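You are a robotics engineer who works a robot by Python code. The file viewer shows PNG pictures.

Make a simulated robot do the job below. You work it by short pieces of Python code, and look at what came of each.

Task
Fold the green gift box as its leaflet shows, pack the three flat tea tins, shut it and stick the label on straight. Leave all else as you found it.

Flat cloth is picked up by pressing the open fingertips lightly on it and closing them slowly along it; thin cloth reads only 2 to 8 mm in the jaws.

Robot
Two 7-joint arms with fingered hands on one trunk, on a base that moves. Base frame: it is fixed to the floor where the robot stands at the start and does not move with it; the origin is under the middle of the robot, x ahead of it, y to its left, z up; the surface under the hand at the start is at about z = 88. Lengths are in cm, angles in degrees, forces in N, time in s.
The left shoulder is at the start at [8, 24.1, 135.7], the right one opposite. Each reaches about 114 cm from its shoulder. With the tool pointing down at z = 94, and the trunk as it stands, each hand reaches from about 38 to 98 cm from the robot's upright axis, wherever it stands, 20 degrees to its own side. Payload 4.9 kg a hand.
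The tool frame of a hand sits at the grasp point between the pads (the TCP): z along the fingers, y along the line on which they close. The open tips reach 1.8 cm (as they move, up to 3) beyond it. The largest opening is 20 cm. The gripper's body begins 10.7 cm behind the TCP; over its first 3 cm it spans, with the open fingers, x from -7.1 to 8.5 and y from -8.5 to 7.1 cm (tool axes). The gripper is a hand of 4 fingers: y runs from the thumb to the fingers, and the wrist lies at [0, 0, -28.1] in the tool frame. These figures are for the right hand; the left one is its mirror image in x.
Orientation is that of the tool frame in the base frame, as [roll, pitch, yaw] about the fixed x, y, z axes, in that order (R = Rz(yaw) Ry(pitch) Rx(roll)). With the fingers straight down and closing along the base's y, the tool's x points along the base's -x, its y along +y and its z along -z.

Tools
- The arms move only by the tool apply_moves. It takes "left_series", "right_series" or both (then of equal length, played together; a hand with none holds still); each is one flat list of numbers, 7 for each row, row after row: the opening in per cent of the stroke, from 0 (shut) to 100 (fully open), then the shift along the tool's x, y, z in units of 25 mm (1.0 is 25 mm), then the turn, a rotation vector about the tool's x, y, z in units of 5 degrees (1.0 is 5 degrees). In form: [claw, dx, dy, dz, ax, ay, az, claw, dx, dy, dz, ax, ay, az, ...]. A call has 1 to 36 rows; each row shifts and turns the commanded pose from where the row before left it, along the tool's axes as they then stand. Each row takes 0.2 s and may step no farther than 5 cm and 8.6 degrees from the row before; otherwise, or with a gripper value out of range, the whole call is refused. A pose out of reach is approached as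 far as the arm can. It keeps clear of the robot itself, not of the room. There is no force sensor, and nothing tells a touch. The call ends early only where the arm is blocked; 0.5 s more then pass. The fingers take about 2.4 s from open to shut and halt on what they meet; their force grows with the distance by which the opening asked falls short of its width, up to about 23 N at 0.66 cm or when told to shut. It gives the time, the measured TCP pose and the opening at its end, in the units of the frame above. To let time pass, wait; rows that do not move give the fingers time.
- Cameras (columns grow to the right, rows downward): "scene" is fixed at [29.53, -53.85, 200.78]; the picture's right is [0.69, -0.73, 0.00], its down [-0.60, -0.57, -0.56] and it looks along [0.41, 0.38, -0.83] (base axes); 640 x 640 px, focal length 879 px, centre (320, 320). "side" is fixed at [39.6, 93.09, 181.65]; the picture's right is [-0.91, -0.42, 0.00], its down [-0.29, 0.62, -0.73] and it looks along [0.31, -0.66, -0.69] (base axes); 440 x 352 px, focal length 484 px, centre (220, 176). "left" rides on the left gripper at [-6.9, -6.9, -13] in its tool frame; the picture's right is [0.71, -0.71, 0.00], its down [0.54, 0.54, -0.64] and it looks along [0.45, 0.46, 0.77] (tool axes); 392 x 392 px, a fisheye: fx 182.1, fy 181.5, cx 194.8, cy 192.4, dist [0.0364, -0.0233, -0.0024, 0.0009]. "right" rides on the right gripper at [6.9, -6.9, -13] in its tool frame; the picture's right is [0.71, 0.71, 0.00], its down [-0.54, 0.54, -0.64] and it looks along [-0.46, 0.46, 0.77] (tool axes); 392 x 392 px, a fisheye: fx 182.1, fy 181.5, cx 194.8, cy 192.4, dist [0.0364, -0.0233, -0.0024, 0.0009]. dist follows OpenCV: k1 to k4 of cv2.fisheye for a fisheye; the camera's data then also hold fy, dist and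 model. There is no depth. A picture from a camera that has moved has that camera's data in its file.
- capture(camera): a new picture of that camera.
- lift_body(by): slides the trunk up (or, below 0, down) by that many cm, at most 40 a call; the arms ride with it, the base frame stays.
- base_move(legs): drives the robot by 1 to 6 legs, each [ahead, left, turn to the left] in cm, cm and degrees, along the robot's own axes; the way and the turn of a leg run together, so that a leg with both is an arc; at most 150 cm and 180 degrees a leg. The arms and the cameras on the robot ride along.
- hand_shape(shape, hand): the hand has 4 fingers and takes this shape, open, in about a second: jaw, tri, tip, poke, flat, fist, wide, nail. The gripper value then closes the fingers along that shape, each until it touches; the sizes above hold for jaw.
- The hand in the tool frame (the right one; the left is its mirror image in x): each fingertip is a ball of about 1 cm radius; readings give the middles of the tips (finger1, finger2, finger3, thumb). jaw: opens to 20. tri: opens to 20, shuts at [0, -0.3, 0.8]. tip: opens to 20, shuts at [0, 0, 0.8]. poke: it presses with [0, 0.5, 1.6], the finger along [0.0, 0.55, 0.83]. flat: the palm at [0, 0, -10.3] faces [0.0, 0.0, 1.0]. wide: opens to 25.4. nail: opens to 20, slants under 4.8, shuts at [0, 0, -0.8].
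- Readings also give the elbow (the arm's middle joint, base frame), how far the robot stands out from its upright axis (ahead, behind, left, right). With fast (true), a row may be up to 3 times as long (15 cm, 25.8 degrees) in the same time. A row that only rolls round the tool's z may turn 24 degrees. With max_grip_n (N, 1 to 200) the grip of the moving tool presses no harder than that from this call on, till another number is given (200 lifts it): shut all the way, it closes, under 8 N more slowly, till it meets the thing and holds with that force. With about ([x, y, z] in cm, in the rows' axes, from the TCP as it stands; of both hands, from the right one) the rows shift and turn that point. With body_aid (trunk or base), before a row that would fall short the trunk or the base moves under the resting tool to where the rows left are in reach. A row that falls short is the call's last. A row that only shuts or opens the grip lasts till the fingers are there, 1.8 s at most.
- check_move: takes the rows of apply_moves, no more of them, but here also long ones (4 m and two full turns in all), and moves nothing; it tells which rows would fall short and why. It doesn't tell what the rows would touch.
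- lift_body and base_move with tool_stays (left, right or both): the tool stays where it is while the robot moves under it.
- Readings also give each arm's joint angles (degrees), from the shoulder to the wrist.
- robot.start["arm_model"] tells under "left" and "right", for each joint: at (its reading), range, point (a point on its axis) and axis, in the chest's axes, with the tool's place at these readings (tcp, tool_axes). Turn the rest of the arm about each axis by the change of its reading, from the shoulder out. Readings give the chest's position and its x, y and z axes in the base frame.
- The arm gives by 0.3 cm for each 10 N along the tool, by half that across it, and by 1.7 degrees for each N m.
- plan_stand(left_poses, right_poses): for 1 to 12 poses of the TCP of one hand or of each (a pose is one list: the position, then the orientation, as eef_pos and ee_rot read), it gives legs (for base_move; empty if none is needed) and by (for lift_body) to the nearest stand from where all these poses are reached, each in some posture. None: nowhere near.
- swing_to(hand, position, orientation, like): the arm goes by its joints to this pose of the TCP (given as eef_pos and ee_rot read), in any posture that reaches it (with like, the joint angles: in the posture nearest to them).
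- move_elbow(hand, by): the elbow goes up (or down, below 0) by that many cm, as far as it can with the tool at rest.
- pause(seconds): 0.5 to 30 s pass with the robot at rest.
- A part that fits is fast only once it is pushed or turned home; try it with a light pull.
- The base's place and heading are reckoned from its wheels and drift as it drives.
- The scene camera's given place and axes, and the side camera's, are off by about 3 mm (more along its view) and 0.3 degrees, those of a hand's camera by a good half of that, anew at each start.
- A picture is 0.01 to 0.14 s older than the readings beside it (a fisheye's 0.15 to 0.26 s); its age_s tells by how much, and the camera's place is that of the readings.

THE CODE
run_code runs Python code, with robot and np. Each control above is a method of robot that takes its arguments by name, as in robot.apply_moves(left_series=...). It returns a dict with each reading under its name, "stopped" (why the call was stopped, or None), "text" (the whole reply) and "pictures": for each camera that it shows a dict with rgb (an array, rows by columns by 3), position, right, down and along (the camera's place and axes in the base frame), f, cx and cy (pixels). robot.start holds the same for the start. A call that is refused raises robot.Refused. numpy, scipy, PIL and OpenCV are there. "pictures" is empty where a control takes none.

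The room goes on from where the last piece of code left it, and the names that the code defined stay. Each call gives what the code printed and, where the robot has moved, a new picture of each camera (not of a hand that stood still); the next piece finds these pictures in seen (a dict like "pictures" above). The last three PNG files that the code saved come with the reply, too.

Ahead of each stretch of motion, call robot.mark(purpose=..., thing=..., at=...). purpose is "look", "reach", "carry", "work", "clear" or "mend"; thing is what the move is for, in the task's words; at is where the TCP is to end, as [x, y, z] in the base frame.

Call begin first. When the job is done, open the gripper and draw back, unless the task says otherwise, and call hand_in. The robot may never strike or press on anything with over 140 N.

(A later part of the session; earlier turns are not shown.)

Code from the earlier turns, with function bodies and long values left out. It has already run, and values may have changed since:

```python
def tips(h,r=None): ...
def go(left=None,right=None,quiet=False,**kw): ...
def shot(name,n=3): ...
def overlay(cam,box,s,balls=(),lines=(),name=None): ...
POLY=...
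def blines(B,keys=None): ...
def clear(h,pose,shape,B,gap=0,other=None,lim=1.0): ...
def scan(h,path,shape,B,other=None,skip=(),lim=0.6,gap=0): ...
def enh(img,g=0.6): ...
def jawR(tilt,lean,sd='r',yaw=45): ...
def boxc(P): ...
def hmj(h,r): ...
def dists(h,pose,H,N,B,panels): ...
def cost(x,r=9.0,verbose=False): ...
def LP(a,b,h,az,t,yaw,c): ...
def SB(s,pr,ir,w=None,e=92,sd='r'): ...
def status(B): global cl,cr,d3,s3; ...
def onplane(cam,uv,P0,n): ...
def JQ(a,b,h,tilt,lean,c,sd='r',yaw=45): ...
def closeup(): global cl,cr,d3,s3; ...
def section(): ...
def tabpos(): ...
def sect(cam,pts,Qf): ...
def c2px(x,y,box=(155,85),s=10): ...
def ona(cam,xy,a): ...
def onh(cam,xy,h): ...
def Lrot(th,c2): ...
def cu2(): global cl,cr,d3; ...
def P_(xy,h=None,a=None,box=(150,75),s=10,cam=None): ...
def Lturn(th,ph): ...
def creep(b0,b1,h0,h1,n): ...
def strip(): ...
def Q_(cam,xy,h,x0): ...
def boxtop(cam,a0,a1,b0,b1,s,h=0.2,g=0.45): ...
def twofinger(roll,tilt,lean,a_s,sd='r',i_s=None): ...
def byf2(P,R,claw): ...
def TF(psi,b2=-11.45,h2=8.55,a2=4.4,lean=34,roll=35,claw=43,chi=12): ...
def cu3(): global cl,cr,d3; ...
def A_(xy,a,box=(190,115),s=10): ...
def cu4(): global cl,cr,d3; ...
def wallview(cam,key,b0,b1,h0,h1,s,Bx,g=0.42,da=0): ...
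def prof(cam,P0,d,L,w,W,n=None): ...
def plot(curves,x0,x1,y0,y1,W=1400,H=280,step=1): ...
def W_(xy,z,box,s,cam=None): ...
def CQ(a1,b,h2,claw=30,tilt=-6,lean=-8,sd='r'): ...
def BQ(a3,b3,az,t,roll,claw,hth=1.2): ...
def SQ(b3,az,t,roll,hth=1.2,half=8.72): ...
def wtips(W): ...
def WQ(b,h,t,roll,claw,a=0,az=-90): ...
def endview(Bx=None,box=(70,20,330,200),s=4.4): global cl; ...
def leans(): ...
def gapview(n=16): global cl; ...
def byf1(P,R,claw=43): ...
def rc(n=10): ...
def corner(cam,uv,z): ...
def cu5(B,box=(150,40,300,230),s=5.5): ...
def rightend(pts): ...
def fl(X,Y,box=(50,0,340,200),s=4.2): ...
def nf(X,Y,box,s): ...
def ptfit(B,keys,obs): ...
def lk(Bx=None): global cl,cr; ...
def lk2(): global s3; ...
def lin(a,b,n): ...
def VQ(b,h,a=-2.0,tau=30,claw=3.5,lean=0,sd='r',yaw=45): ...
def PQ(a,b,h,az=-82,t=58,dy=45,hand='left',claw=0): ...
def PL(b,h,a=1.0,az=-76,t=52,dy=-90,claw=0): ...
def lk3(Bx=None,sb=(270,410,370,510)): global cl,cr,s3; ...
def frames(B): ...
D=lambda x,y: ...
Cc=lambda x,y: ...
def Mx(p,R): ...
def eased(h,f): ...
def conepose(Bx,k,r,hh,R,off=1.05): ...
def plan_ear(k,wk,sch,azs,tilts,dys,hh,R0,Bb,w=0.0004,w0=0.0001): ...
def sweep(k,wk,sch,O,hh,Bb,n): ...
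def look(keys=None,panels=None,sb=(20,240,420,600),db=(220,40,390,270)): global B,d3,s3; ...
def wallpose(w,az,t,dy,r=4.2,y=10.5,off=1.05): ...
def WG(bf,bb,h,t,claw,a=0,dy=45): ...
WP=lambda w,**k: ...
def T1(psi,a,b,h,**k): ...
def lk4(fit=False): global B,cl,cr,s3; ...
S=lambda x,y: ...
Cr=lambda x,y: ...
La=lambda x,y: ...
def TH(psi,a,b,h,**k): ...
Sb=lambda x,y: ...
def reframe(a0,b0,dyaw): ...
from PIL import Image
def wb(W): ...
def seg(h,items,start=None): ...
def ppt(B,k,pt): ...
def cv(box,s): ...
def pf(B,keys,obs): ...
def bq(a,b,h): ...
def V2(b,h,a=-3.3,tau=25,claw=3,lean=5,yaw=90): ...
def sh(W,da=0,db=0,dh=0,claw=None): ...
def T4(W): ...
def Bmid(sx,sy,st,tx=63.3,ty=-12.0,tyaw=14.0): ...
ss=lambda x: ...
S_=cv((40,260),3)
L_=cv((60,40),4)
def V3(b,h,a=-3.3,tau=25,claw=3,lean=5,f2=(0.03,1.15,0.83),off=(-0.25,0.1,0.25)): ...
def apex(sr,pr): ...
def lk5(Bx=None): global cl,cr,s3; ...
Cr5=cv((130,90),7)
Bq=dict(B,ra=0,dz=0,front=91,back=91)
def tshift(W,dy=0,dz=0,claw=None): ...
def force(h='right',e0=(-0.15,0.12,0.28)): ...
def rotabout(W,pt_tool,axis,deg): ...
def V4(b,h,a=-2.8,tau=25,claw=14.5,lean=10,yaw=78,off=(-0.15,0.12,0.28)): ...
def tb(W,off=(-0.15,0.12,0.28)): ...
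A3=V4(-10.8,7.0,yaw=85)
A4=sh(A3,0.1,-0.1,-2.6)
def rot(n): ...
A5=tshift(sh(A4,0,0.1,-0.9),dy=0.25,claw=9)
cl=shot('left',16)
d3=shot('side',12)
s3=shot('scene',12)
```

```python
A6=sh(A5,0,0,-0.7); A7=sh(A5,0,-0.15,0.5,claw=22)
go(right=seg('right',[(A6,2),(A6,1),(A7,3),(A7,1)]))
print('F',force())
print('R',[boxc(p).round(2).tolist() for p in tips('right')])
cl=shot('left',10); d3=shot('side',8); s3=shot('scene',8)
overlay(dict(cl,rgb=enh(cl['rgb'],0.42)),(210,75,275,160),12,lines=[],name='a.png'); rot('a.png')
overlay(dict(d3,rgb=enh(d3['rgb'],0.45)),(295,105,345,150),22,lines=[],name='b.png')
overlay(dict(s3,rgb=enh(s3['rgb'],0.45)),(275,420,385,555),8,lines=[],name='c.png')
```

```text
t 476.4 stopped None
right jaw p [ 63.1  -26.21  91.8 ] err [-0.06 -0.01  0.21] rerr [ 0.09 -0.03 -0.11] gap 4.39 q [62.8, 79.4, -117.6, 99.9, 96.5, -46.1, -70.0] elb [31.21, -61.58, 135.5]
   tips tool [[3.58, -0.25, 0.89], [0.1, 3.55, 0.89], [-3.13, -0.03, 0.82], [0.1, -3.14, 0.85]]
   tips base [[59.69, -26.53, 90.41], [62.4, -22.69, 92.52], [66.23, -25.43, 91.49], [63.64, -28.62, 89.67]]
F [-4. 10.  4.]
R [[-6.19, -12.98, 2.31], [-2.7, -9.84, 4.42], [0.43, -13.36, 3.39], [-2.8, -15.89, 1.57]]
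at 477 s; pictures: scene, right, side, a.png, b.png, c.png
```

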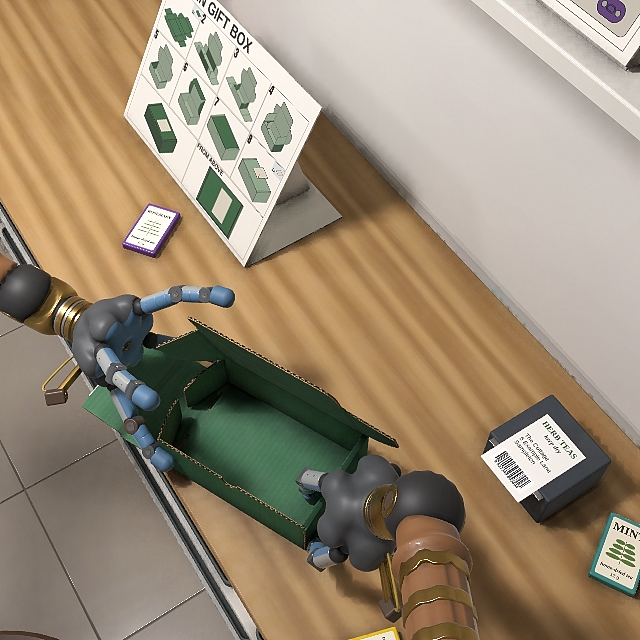

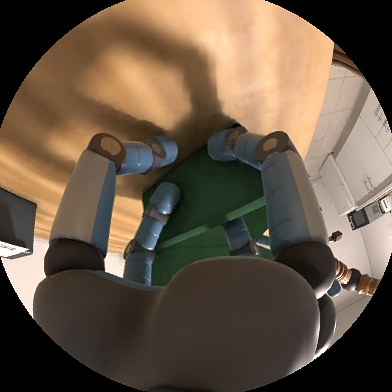

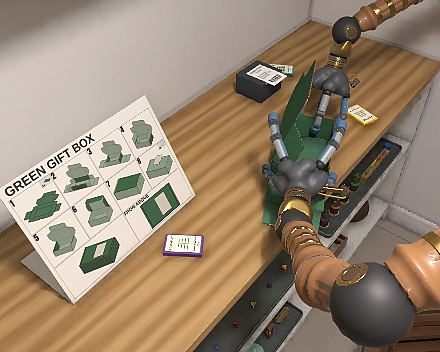

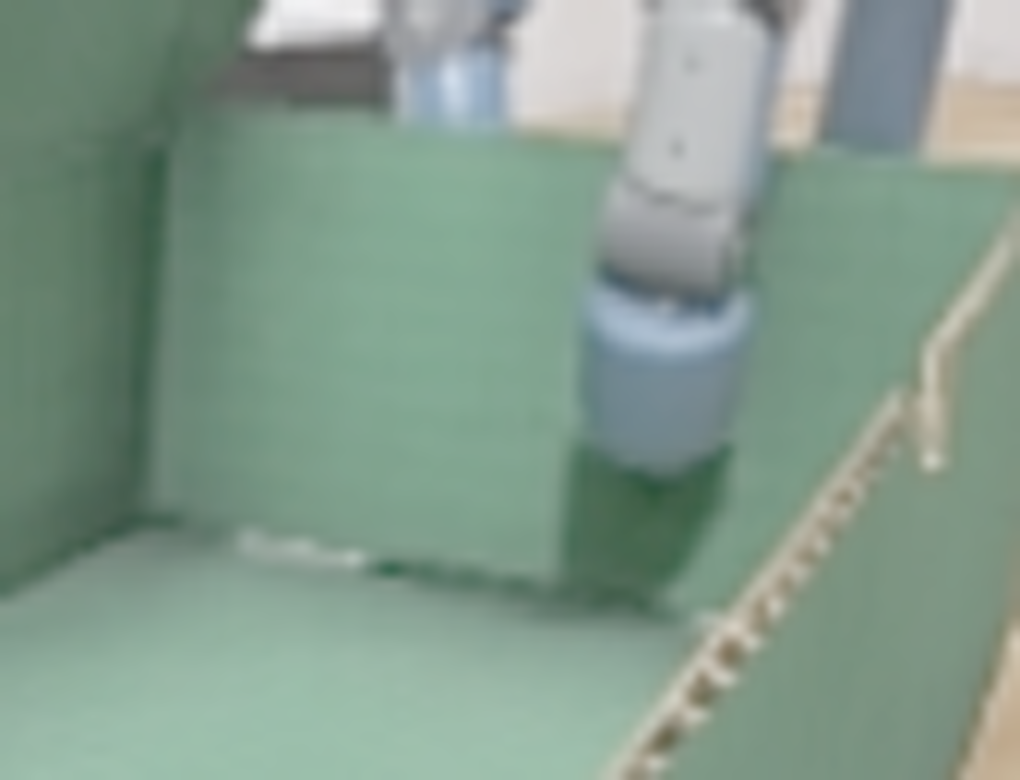

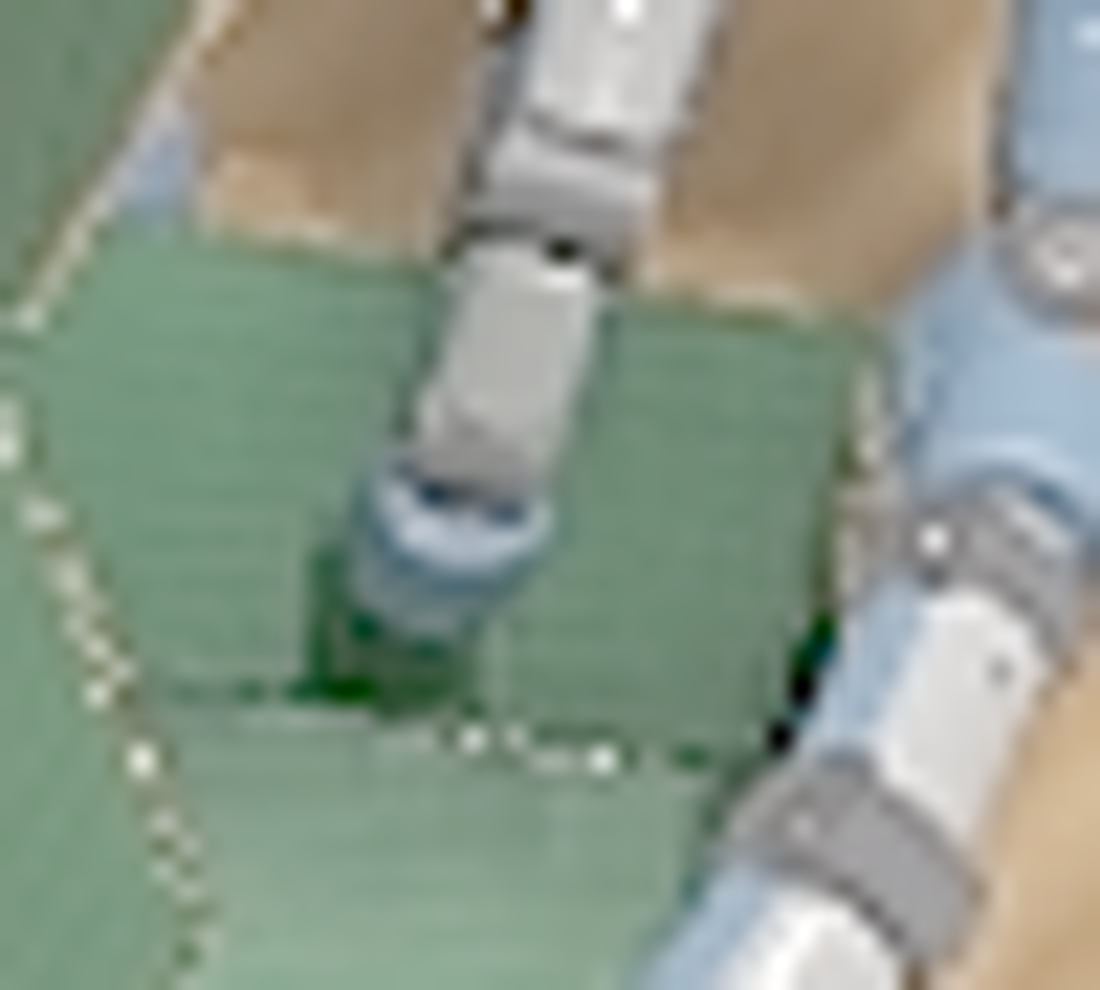

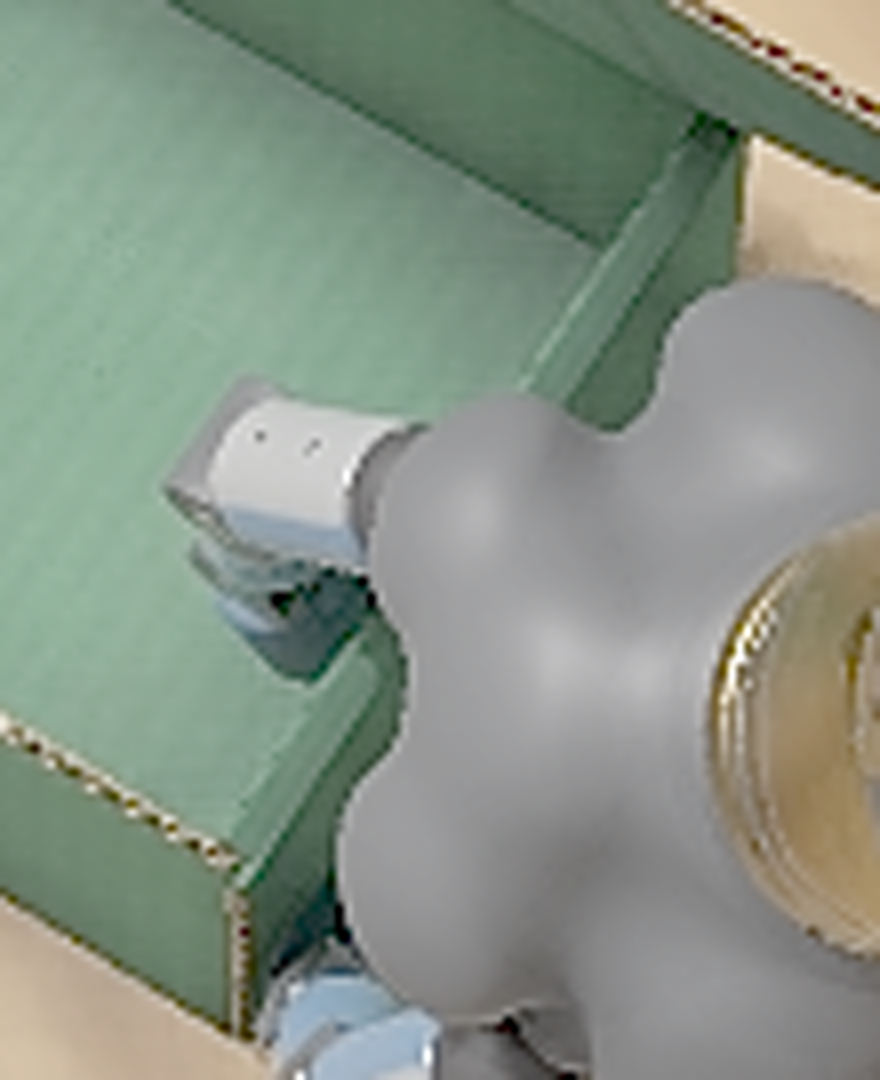

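```python
A8=sh(A7,0.5,-0.5,1.5,claw=40)
robot.mark(purpose="clear",thing="right side wall of the green gift box",at=[float(v) for v in A8[0]])
go(right=seg('right',[(sh(A7,0,-0.2,0.6,claw=40),2),(A8,2)]))
print('R',[boxc(p).round(2).tolist() for p in tips('right')])
cl=shot('left',10); d3=shot('side',8); s3=shot('scene',8)
overlay(dict(cl,rgb=enh(cl['rgb'],0.42)),(210,75,275,160),12,lines=[],name='a.png'); rot('a.png')
overlay(dict(d3,rgb=enh(d3['rgb'],0.45)),(295,105,345,150),22,lines=[],name='b.png')
overlay(dict(s3,rgb=enh(s3['rgb'],0.45)),(275,420,385,555),8,lines=[],name='c.png')
```

```text
t 478.4 stopped None
right jaw p [ 63.63 -26.36  93.37] err [-0.13  0.21  0.28] rerr [ 0.19 -0.02 -0.1 ] gap 8.34 q [63.0, 80.1, -116.1, 100.1, 97.6, -47.5, -70.3] elb [31.22, -61.49, 136.11]
   tips tool [[5.78, 0.15, 0.76], [-0.15, 5.57, 0.79], [-5.0, 0.01, 0.73], [-0.05, -4.94, 0.88]]
   tips base [[57.98, -26.69, 91.96], [62.79, -21.07, 95.1], [68.58, -25.32, 93.41], [64.65, -30.31, 90.46]]
R [[-7.89, -12.76, 3.86], [-1.96, -8.34, 7.0], [2.74, -13.77, 5.31], [-2.19, -17.77, 2.36]]
at 479 s; pictures: scene, right, side, a.png, b.png, c.png
```

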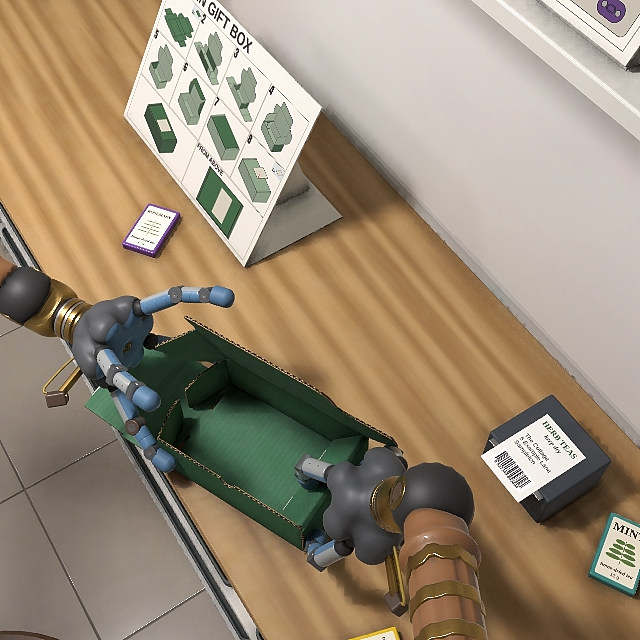

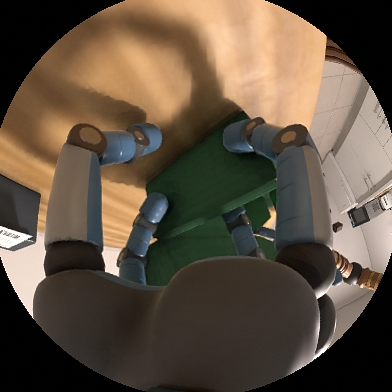

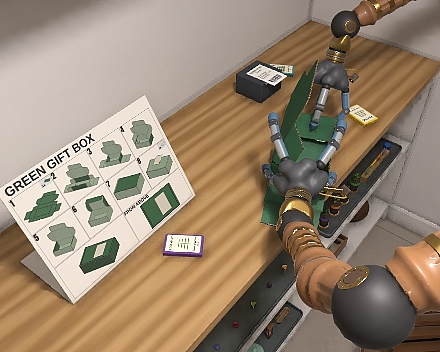

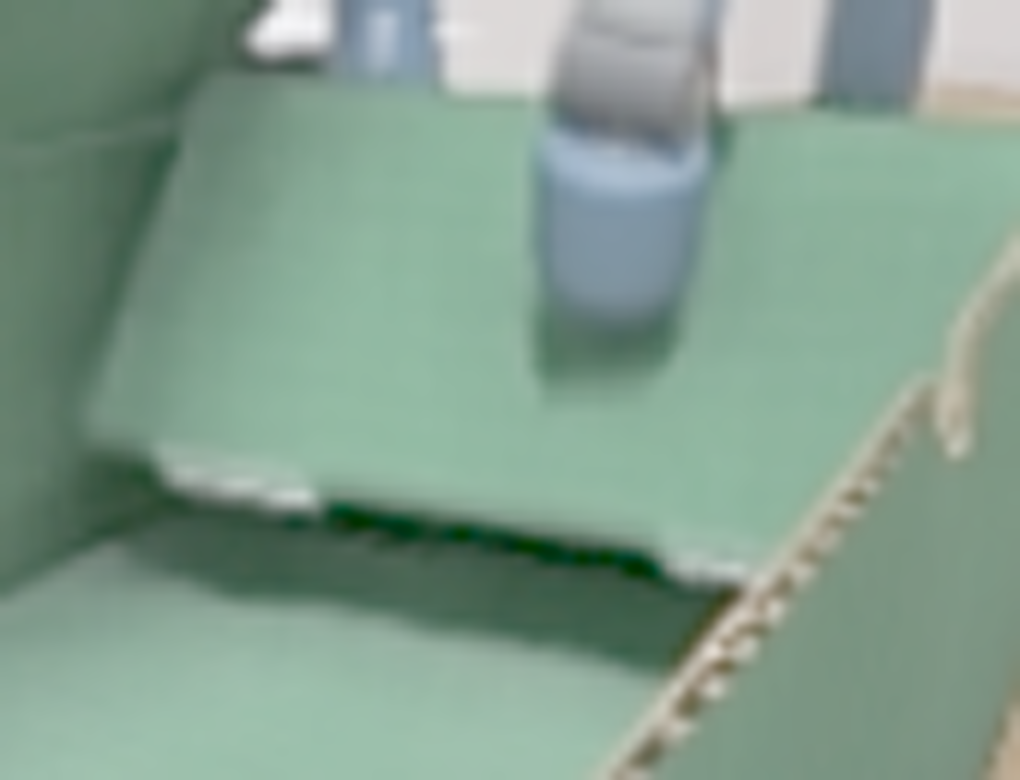

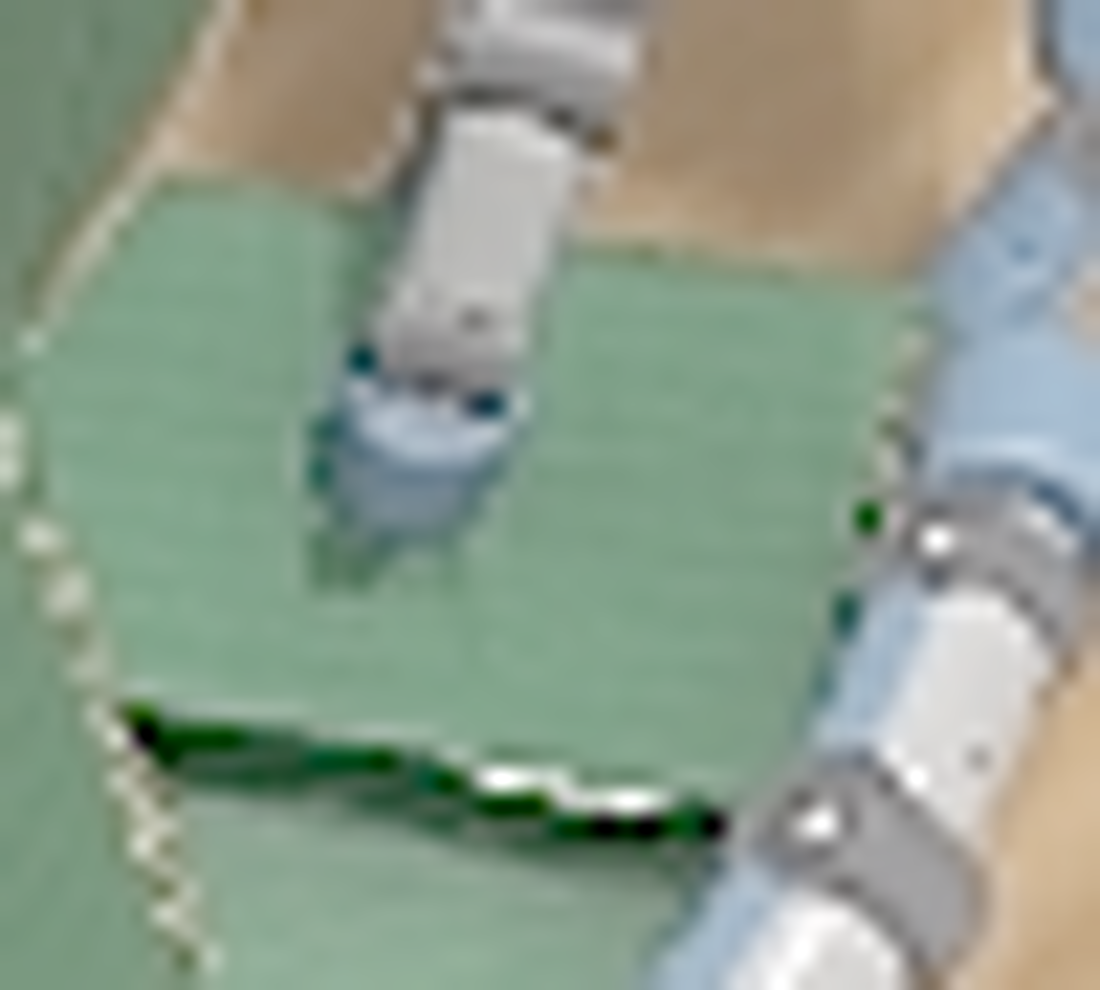

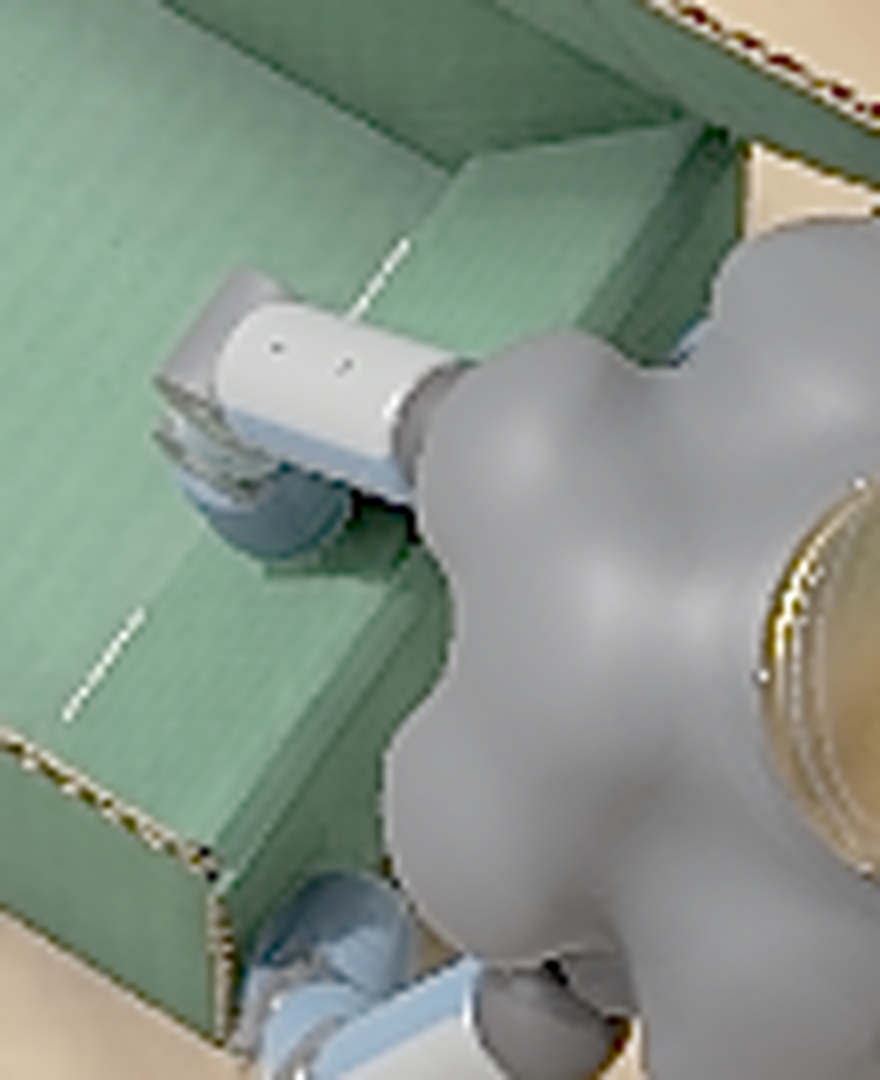

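```python
def C1(b,h,a=-3.5,tau=5,lean=12,yaw=90,off=(-0.1,0.15,0.25),f=(1.0,0,0.8)):
    R=jawR(tau,lean,'r',yaw)
    return [bq(a,b,h)-R@np.array(f)-np.array(off),R,0]
Bw=dict(Bq,pr=90,ir=80,front=85,back=85,lid=20)
for a in (-3.5,-4.5,-5.5):
  for tau in (5,12):
    Wr=C1(-11.2,8.35,a=a,tau=tau,off=(0,0,0))
    print(a,tau,tb(Wr,(0,0,0)),clear('right',Wr,'jaw',Bw,gap=0,lim=1.0))
    for kw in (dict(),dict(a=2.0,az=-72,t=54),dict(a=1.5,az=-76,t=55,dy=45),dict(a=1.5,az=-76,t=52,dy=-45)):
        print('    ',kw,[x for x in clear('left',PL(-10.1,3.3,**kw),'jaw',Bw,gap=0,other=('right',Wr,'jaw',0),lim=1.5).split() if 'tip/' not in x or 'OTHER' in x])
```

```text
-3.5 5 [[-3.5, -11.2, 8.35], [-2.54, -10.2, 8.64], [-1.54, -11.2, 8.77], [-2.5, -12.2, 8.47]] f1_tip/efr:0.1 th_tip/efr:0.5 f1_tip/sr:0.2 f3_tip/sr:0.6 th_tip/sr:0.0 f1_tip/pr:-0.1 f2_tip/pr:0.6 f3_tip/pr:0.3 th_tip/pr:0.0 f1_tip/ir:-0.1 f2_tip/ir:0.6 f3_tip/ir:0.3 th_tip/ir:0.3
     {} ['body/front:0.4', 'body/lid:0.5', 'wrist/dl:1.0', 'f2/ir:1.3', 'f3/ir:1.0', 'f2/OTHER:0.2', 'f2_tip/OTHER:1.4', 'f3/OTHER:-0.2', 'f3_tip/OTHER:1.1', 'body/OTHER:-0.7']
     {'a': 2.0, 'az': -72, 't': 54} ['body/front:0.4', 'body/lid:0.5', 'wrist/dl:1.2', 'f2/ir:1.2', 'f3/ir:1.1', 'f2/OTHER:0.2', 'f3/OTHER:0.5', 'body/OTHER:-0.5']
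     {'a': 1.5, 'az': -76, 't': 55, 'dy': 45} ['body/front:0.2', 'body/lid:0.8', 'wrist/dl:0.3', 'f1/ir:1.0', 'f1/OTHER:-1.4', 'f1_tip/OTHER:1.1', 'body/OTHER:0.2']
     {'a': 1.5, 'az': -76, 't': 52, 'dy': -45} ['body/front:0.6', 'body/lid:0.5', 'wrist/dl:0.9', 'f2/ir:0.9', 'f3/ir:1.4', 'f2/OTHER:-1.6', 'f2_tip/OTHER:1.0', 'body/OTHER:-0.3']
-3.5 12 [[-3.5, -11.2, 8.35], [-2.57, -10.22, 8.76], [-1.54, -11.2, 8.77], [-2.48, -12.18, 8.35]] f1_tip/efr:0.1 th_tip/efr:0.4 f1_tip/sr:0.2 f3_tip/sr:0.6 th_tip/sr:-0.1 f1_tip/pr:-0.1 f2_tip/pr:0.7 f3_tip/pr:0.3 th_tip/pr:-0.1 f1_tip/ir:-0.1 f2_tip/ir:0.7 f3_tip/ir:0.3 th_tip/ir:0.2
     {} ['body/front:0.4', 'body/lid:0.5', 'wrist/dl:1.0', 'f2/ir:1.3', 'f3/ir:1.0', 'f2/OTHER:0.3', 'f3/OTHER:-0.2', 'f3_tip/OTHER:1.1', 'body/OTHER:0.2']
     {'a': 2.0, 'az': -72, 't': 54} ['body/front:0.4', 'body/lid:0.5', 'wrist/dl:1.2', 'f2/ir:1.2', 'f3/ir:1.1', 'f2/OTHER:0.3', 'f3/OTHER:0.5', 'body/OTHER:0.3']
     {'a': 1.5, 'az': -76, 't': 55, 'dy': 45} ['body/front:0.2', 'body/lid:0.8', 'wrist/dl:0.3', 'f1/ir:1.0', 'f1/OTHER:-1.3', 'f1_tip/OTHER:1.1', 'body/OTHER:1.0']
     {'a': 1.5, 'az': -76, 't': 52, 'dy': -45} ['body/front:0.6', 'body/lid:0.5', 'wrist/dl:0.9', 'f2/ir:0.9', 'f3/ir:1.4', 'f2/OTHER:-1.6', 'f2_tip/OTHER:1.0', 'body/OTHER:0.4']
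-4.5 5 [[-4.5, -11.2, 8.35], [-3.54, -10.2, 8.64], [-2.54, -11.2, 8.77], [-3.5, -12.2, 8.47]] f1_tip/efr:0.2 f2_tip/efr:1.0 f3_tip/efr:0.8 th_tip/efr:0.2 f1_tip/sr:0.2 f3_tip/sr:0.6 th_tip/sr:0.0 f1_tip/pr:-0.1 f2_tip/pr:0.6 f3_tip/pr:0.3 th_tip/pr:0.0 f1_tip/ir:-0.1 f2_tip/ir:0.6 f3_tip/ir:0.3 th_tip/ir:0.3
     {} ['body/front:0.4', 'body/lid:0.5', 'wrist/dl:1.0', 'f2/ir:1.3', 'f3/ir:1.0', 'f2/OTHER:0.3', 'f3/OTHER:0.5', 'body/OTHER:-0.4']
     {'a': 2.0, 'az': -72, 't': 54} ['body/front:0.4', 'body/lid:0.5', 'wrist/dl:1.2', 'f2/ir:1.2', 'f3/ir:1.1', 'f2/OTHER:0.3', 'f3/OTHER:1.3', 'body/OTHER:-0.1']
     {'a': 1.5, 'az': -76, 't': 55, 'dy': 45} ['body/front:0.2', 'body/lid:0.8', 'wrist/dl:0.3', 'f1/ir:1.0', 'f1/OTHER:-1.1', 'f1_tip/OTHER:1.5', 'body/OTHER:0.2']
     {'a': 1.5, 'az': -76, 't': 52, 'dy': -45} ['body/front:0.6', 'body/lid:0.5', 'wrist/dl:0.9', 'f2/ir:0.9', 'f3/ir:1.4', 'f2/OTHER:-1.3', 'f2_tip/OTHER:1.4', 'body/OTHER:-0.3']
-4.5 12 [[-4.5, -11.2, 8.35], [-3.57, -10.22, 8.76], [-2.54, -11.2, 8.77], [-3.48, -12.18, 8.35]] f1_tip/efr:0.2 f3_tip/efr:0.8 th_tip/efr:0.1 f1_tip/sr:0.2 f3_tip/sr:0.6 th_tip/sr:-0.1 f1_tip/pr:-0.1 f2_tip/pr:0.7 f3_tip/pr:0.3 th_tip/pr:-0.1 f1_tip/ir:-0.1 f2_tip/ir:0.7 f3_tip/ir:0.3 th_tip/ir:0.2
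     {} ['body/front:0.4', 'body/lid:0.5', 'wrist/dl:1.0', 'f2/ir:1.3', 'f3/ir:1.0', 'f2/OTHER:0.3', 'f3/OTHER:0.5', 'body/OTHER:0.4']
     {'a': 2.0, 'az': -72, 't': 54} ['body/front:0.4', 'body/lid:0.5', 'wrist/dl:1.2', 'f2/ir:1.2', 'f3/ir:1.1', 'f2/OTHER:0.4', 'f3/OTHER:1.3', 'body/OTHER:0.6']
     {'a': 1.5, 'az': -76, 't': 55, 'dy': 45} ['body/front:0.2', 'body/lid:0.8', 'wrist/dl:0.3', 'f1/ir:1.0', 'f1/OTHER:-1.0', 'f1_tip/OTHER:1.5', 'body/OTHER:1.1']
     {'a': 1.5, 'az': -76, 't': 52, 'dy': -45} ['body/front:0.6', 'body/lid:0.5', 'wrist/dl:0.9', 'f2/ir:0.9', 'f3/ir:1.4', 'f2/OTHER:-1.2', 'f2_tip/OTHER:1.4', 'body/OTHER:0.5']
-5.5 5 [[-5.5, -11.2, 8.35], [-4.54, -10.2, 8.64], [-3.54, -11.2, 8.77], [-4.5, -12.2, 8.47]] f1_tip/efr:0.2 f2_tip/efr:1.0 f3_tip/efr:0.5 th_tip/efr:0.3 f1_tip/sr:0.2 f3_tip/sr:0.6 th_tip/sr:0.0 f1_tip/pr:-0.1 f2_tip/pr:0.6 f3_tip/pr:0.3 th_tip/pr:0.0 f1_tip/ir:-0.1 f2_tip/ir:0.6 f3_tip/ir:0.3 th_tip/ir:0.3
     {} ['body/front:0.4', 'body/lid:0.5', 'wrist/dl:1.0', 'f2/ir:1.3', 'f3/ir:1.0', 'f2/OTHER:0.4', 'f3/OTHER:1.3', 'body/OTHER:0.1']
     {'a': 2.0, 'az': -72, 't': 54} ['body/front:0.4', 'body/lid:0.5', 'wrist/dl:1.2', 'f2/ir:1.2', 'f3/ir:1.1', 'f2/OTHER:0.5', 'body/OTHER:0.2']
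     {'a': 1.5, 'az': -76, 't': 55, 'dy': 45} ['body/front:0.2', 'body/lid:0.8', 'wrist/dl:0.3', 'f1/ir:1.0', 'f1/OTHER:-0.5', 'body/OTHER:0.4']
     {'a': 1.5, 'az': -76, 't': 52, 'dy': -45} ['body/front:0.6', 'body/lid:0.5', 'wrist/dl:0.9', 'f2/ir:0.9', 'f3/ir:1.4', 'f2/OTHER:-0.7', 'body/OTHER:-0.1']
-5.5 12 [[-5.5, -11.2, 8.35], [-4.57, -10.22, 8.76], [-3.54, -11.2, 8.77], [-4.48, -12.18, 8.35]] f1_tip/efr:0.2 f3_tip/efr:0.5 th_tip/efr:0.1 f1_tip/sr:0.2 f3_tip/sr:0.6 th_tip/sr:-0.1 f1_tip/pr:-0.1 f2_tip/pr:0.7 f3_tip/pr:0.3 th_tip/pr:-0.1 f1_tip/ir:-0.1 f2_tip/ir:0.7 f3_tip/ir:0.3 th_tip/ir:0.2
     {} ['body/front:0.4', 'body/lid:0.5', 'wrist/dl:1.0', 'f2/ir:1.3', 'f3/ir:1.0', 'f2/OTHER:0.5', 'f3/OTHER:1.3', 'body/OTHER:0.8']
     {'a': 2.0, 'az': -72, 't': 54} ['body/front:0.4', 'body/lid:0.5', 'wrist/dl:1.2', 'f2/ir:1.2', 'f3/ir:1.1', 'f2/OTHER:0.6', 'body/OTHER:1.0']
     {'a': 1.5, 'az': -76, 't': 55, 'dy': 45} ['body/front:0.2', 'body/lid:0.8', 'wrist/dl:0.3', 'f1/ir:1.0', 'f1/OTHER:-0.5', 'body/OTHER:1.2']
     {'a': 1.5, 'az': -76, 't': 52, 'dy': -45} ['body/front:0.6', 'body/lid:0.5', 'wrist/dl:0.9', 'f2/ir:0.9', 'f3/ir:1.4', 'f2/OTHER:-0.6', 'body/OTHER:0.7']
at 479 s; pictures: none, as the robot has not moved
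```

```python
P1=sh(A8,0,-0.8,6.0,claw=42); P2=C1(-14.5,12.0,a=-5.3,tau=12)
PR=seg('right',[(P1,4),(sh(P1,-1,0,1.5,claw=0),2),(P2,5)])
print(scan('right',PR[:4],'jaw',dict(Bq,pr=52,ir=88,lid=20),gap=8.4,skip=('sr','ir','pr','efr'),lim=0.3))
robot.mark(purpose="mend",thing="right inner side panel of the green gift box",at=[float(v) for v in P2[0]])
go(right=PR)
s3=shot('scene',6); d3=shot('side',6); cl=shot('left',6); cr=shot('right',6)
Bt=dict(Bq,sr=76,pr=45,ir=75,lid=20)
overlay(dict(s3,rgb=enh(s3['rgb'],0.7)),(40,260,410,560),3,lines=blines(Bt),name='a.png')
overlay(dict(cl,rgb=enh(cl['rgb'],0.5)),(60,40,340,290),4,lines=blines(Bt),name='b.png')
overlay(dict(cr,rgb=enh(cr['rgb'],0.45)),(130,90,290,250),7,lines=blines(Bt,('sr','pr','ir','front','back')),name='c.png')
```

```text
0 [ 63.8 -26.8  94.6] f3/dr:-0.1
1 [ 63.8 -27.   96.1] f3/dr:-0.7
2 [ 63.9 -27.2  97.6] f3/dr:-1.2
3 [ 63.9 -27.4  99.1] f3/dr:-1.2
True
t 481.9 stopped None
right jaw p [ 61.72 -27.91 101.09] err [-0.11  0.04  0.27] rerr [ 0.31 -0.03 -0.24] gap 2.62 q [62.8, 93.2, -116.8, 115.3, 82.7, -47.2, -51.0] elb [31.69, -62.35, 146.33]
   tips tool [[2.24, 0.03, 0.82], [0.05, 2.86, 0.79], [-2.8, 0.04, 0.78], [0.05, -1.98, 0.8]]
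   tips base [[59.7, -28.15, 99.84], [61.06, -25.02, 100.92], [64.5, -27.08, 100.94], [62.3, -29.59, 99.9]]
at 483 s; pictures: scene, right, side, a.png, b.png, c.png
```

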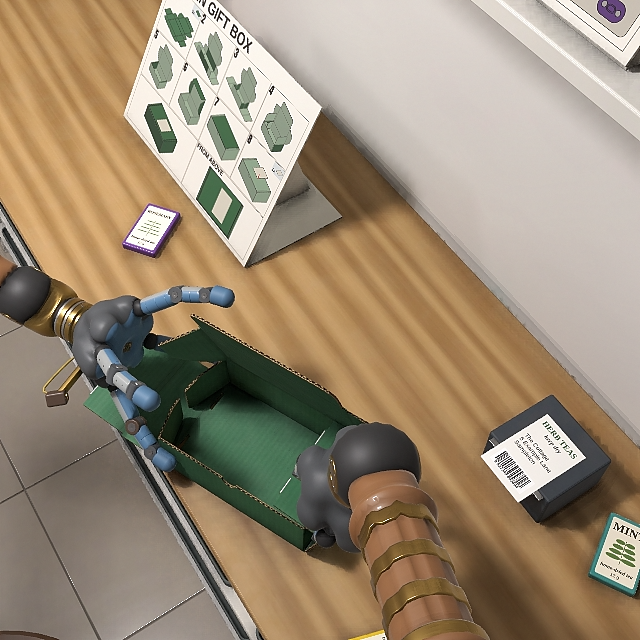

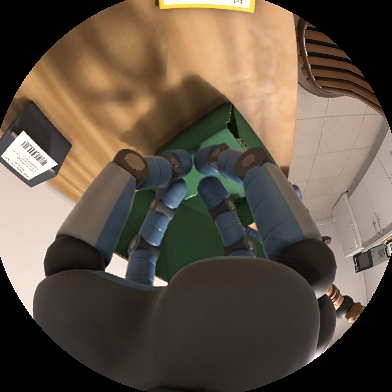

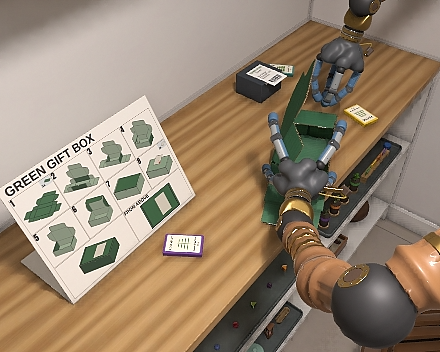

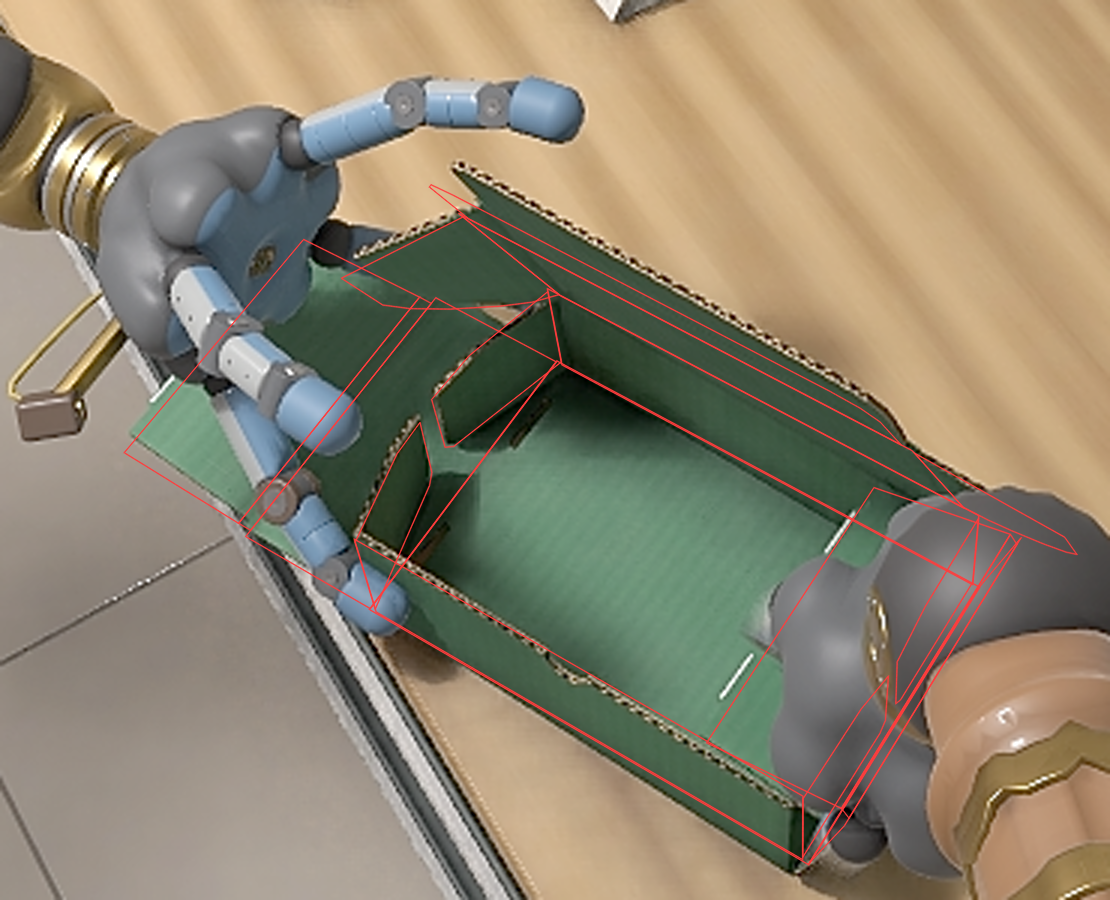

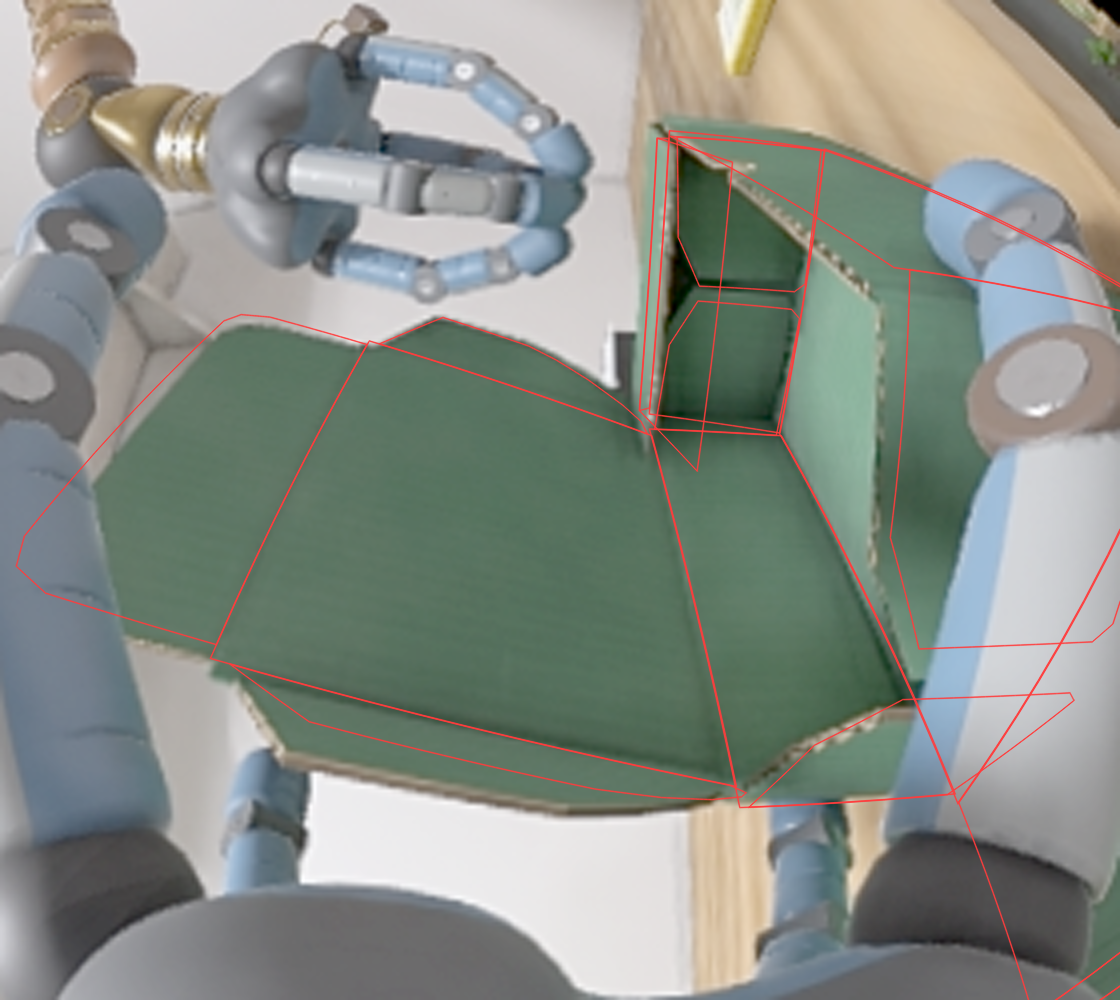

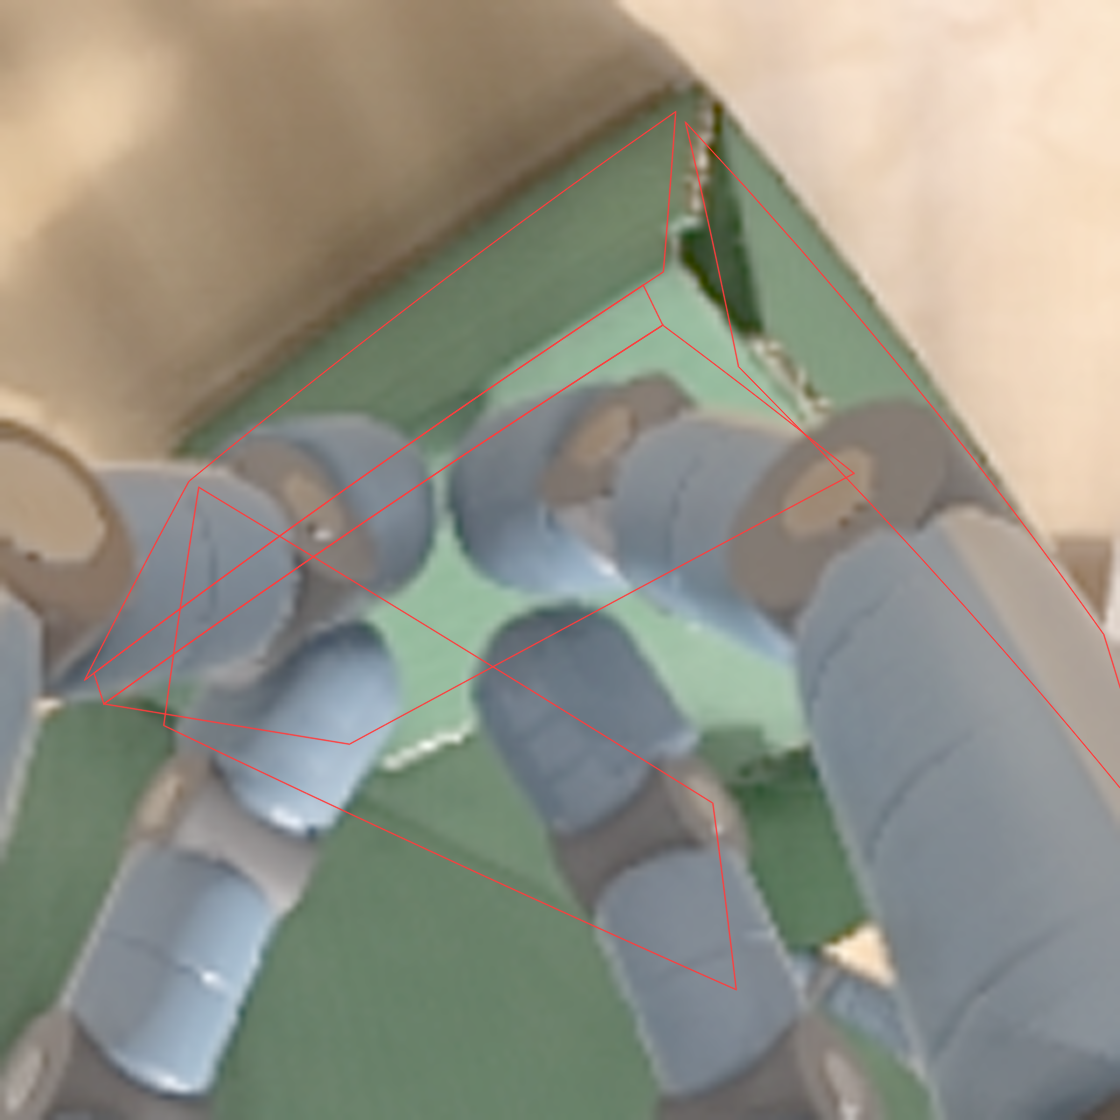

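```python
r=robot.capture(camera='right'); print({k:v for k,v in r.items() if 'finger' in k or 'time' in k})
obs=[(s3,'il',(7.08,7.1),S_(131,434)),(s3,'sl',(7.28,7.68),S_(250,527)),(s3,'front',(7.35,-11.55),S_(361,535)),(s3,'front',(7.35,11.55),S_(793,808)),(s3,'front',(0,11.55),S_(790,872)),
(s3,'back',(7.33,11.55),S_(550,296)),(s3,'lid',(15.07,10.8),S_(478,207)),
(cl,'front',(7.35,-11.55),L_(876,300)),(cl,'back',(7.33,11.55),L_(728,808)),(cl,'lid',(15.07,10.8),L_(211,672)),(cl,'lid',(15.07,-10.8),L_(366,347)),(cl,'ir',(7.08,7.1),L_(648,458)),(cl,'front',(0,11.55),L_(822,142)),(cl,'ir',(7.08,-7.1),L_(680,140)),
(cr,'sr',(0,-7.68),Cr5(700,88)),(cr,'sr',(7.28,-7.68),Cr5(695,215)),(cr,'front',(7.35,11.55),Cr5(760,335)),(cr,'ir',(0,-7.3),Cr5(680,262)),(cr,'sr',(0,7.68),Cr5(175,452))]
B=pf(dict(Bt,sr=74,pr=40,ir=66),['x','y','yaw','front','back','lid','sr','pr','ir','ra','dz'],obs)
F=frames(B)
for p in POLY['base']:
    q=(F['base']@np.array([p[0],p[1],0,1]))[:3]; print(p,q.round(2))
overlay(dict(s3,rgb=enh(s3['rgb'],0.7)),(40,260,410,560),3,lines=blines(B),name='a.png')
overlay(dict(cl,rgb=enh(cl['rgb'],0.5)),(60,40,340,290),4,lines=blines(B),name='b.png')
cr=shot('right',4)
overlay(dict(cr,rgb=enh(cr['rgb'],0.45)),(130,90,290,250),7,lines=blines(B,('sr','pr','ir','front','back')),name='c.png')
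```

```text
{}
{'x': 62.69, 'y': -12.93, 'yaw': 10.25, 'front': 93.16, 'back': 93.37, 'lid': 13.5, 'sr': 72.71, 'pr': 29.7, 'ir': 75.41, 'ra': 0.67, 'dz': -0.01} [[0.3, 0.5], [-0.3, -0.8], [-0.5, -2.0], [1.2, -1.0], [0.4, 0.1], [1.7, -0.8], [0.8, -3.1], [1.6, -1.7], [1.3, -4.7], [-0.0, -1.4], [0.3, -2.4], [0.8, -1.9], [2.6, -1.2], [-0.6, 0.9], [1.0, 0.6], [-0.7, 0.3], [0.0, 1.8], [0.0, 0.4], [2.4, 0.2]]
(-7.74, -11.9) [ 57.19 -26.02  87.95]
(7.74, -11.9) [ 72.42 -23.26  87.95]
(7.74, 11.9) [68.19  0.16 88.23]
(-7.74, 11.9) [52.96 -2.6  88.23]
at 483 s; pictures: a.png, b.png, c.png
```

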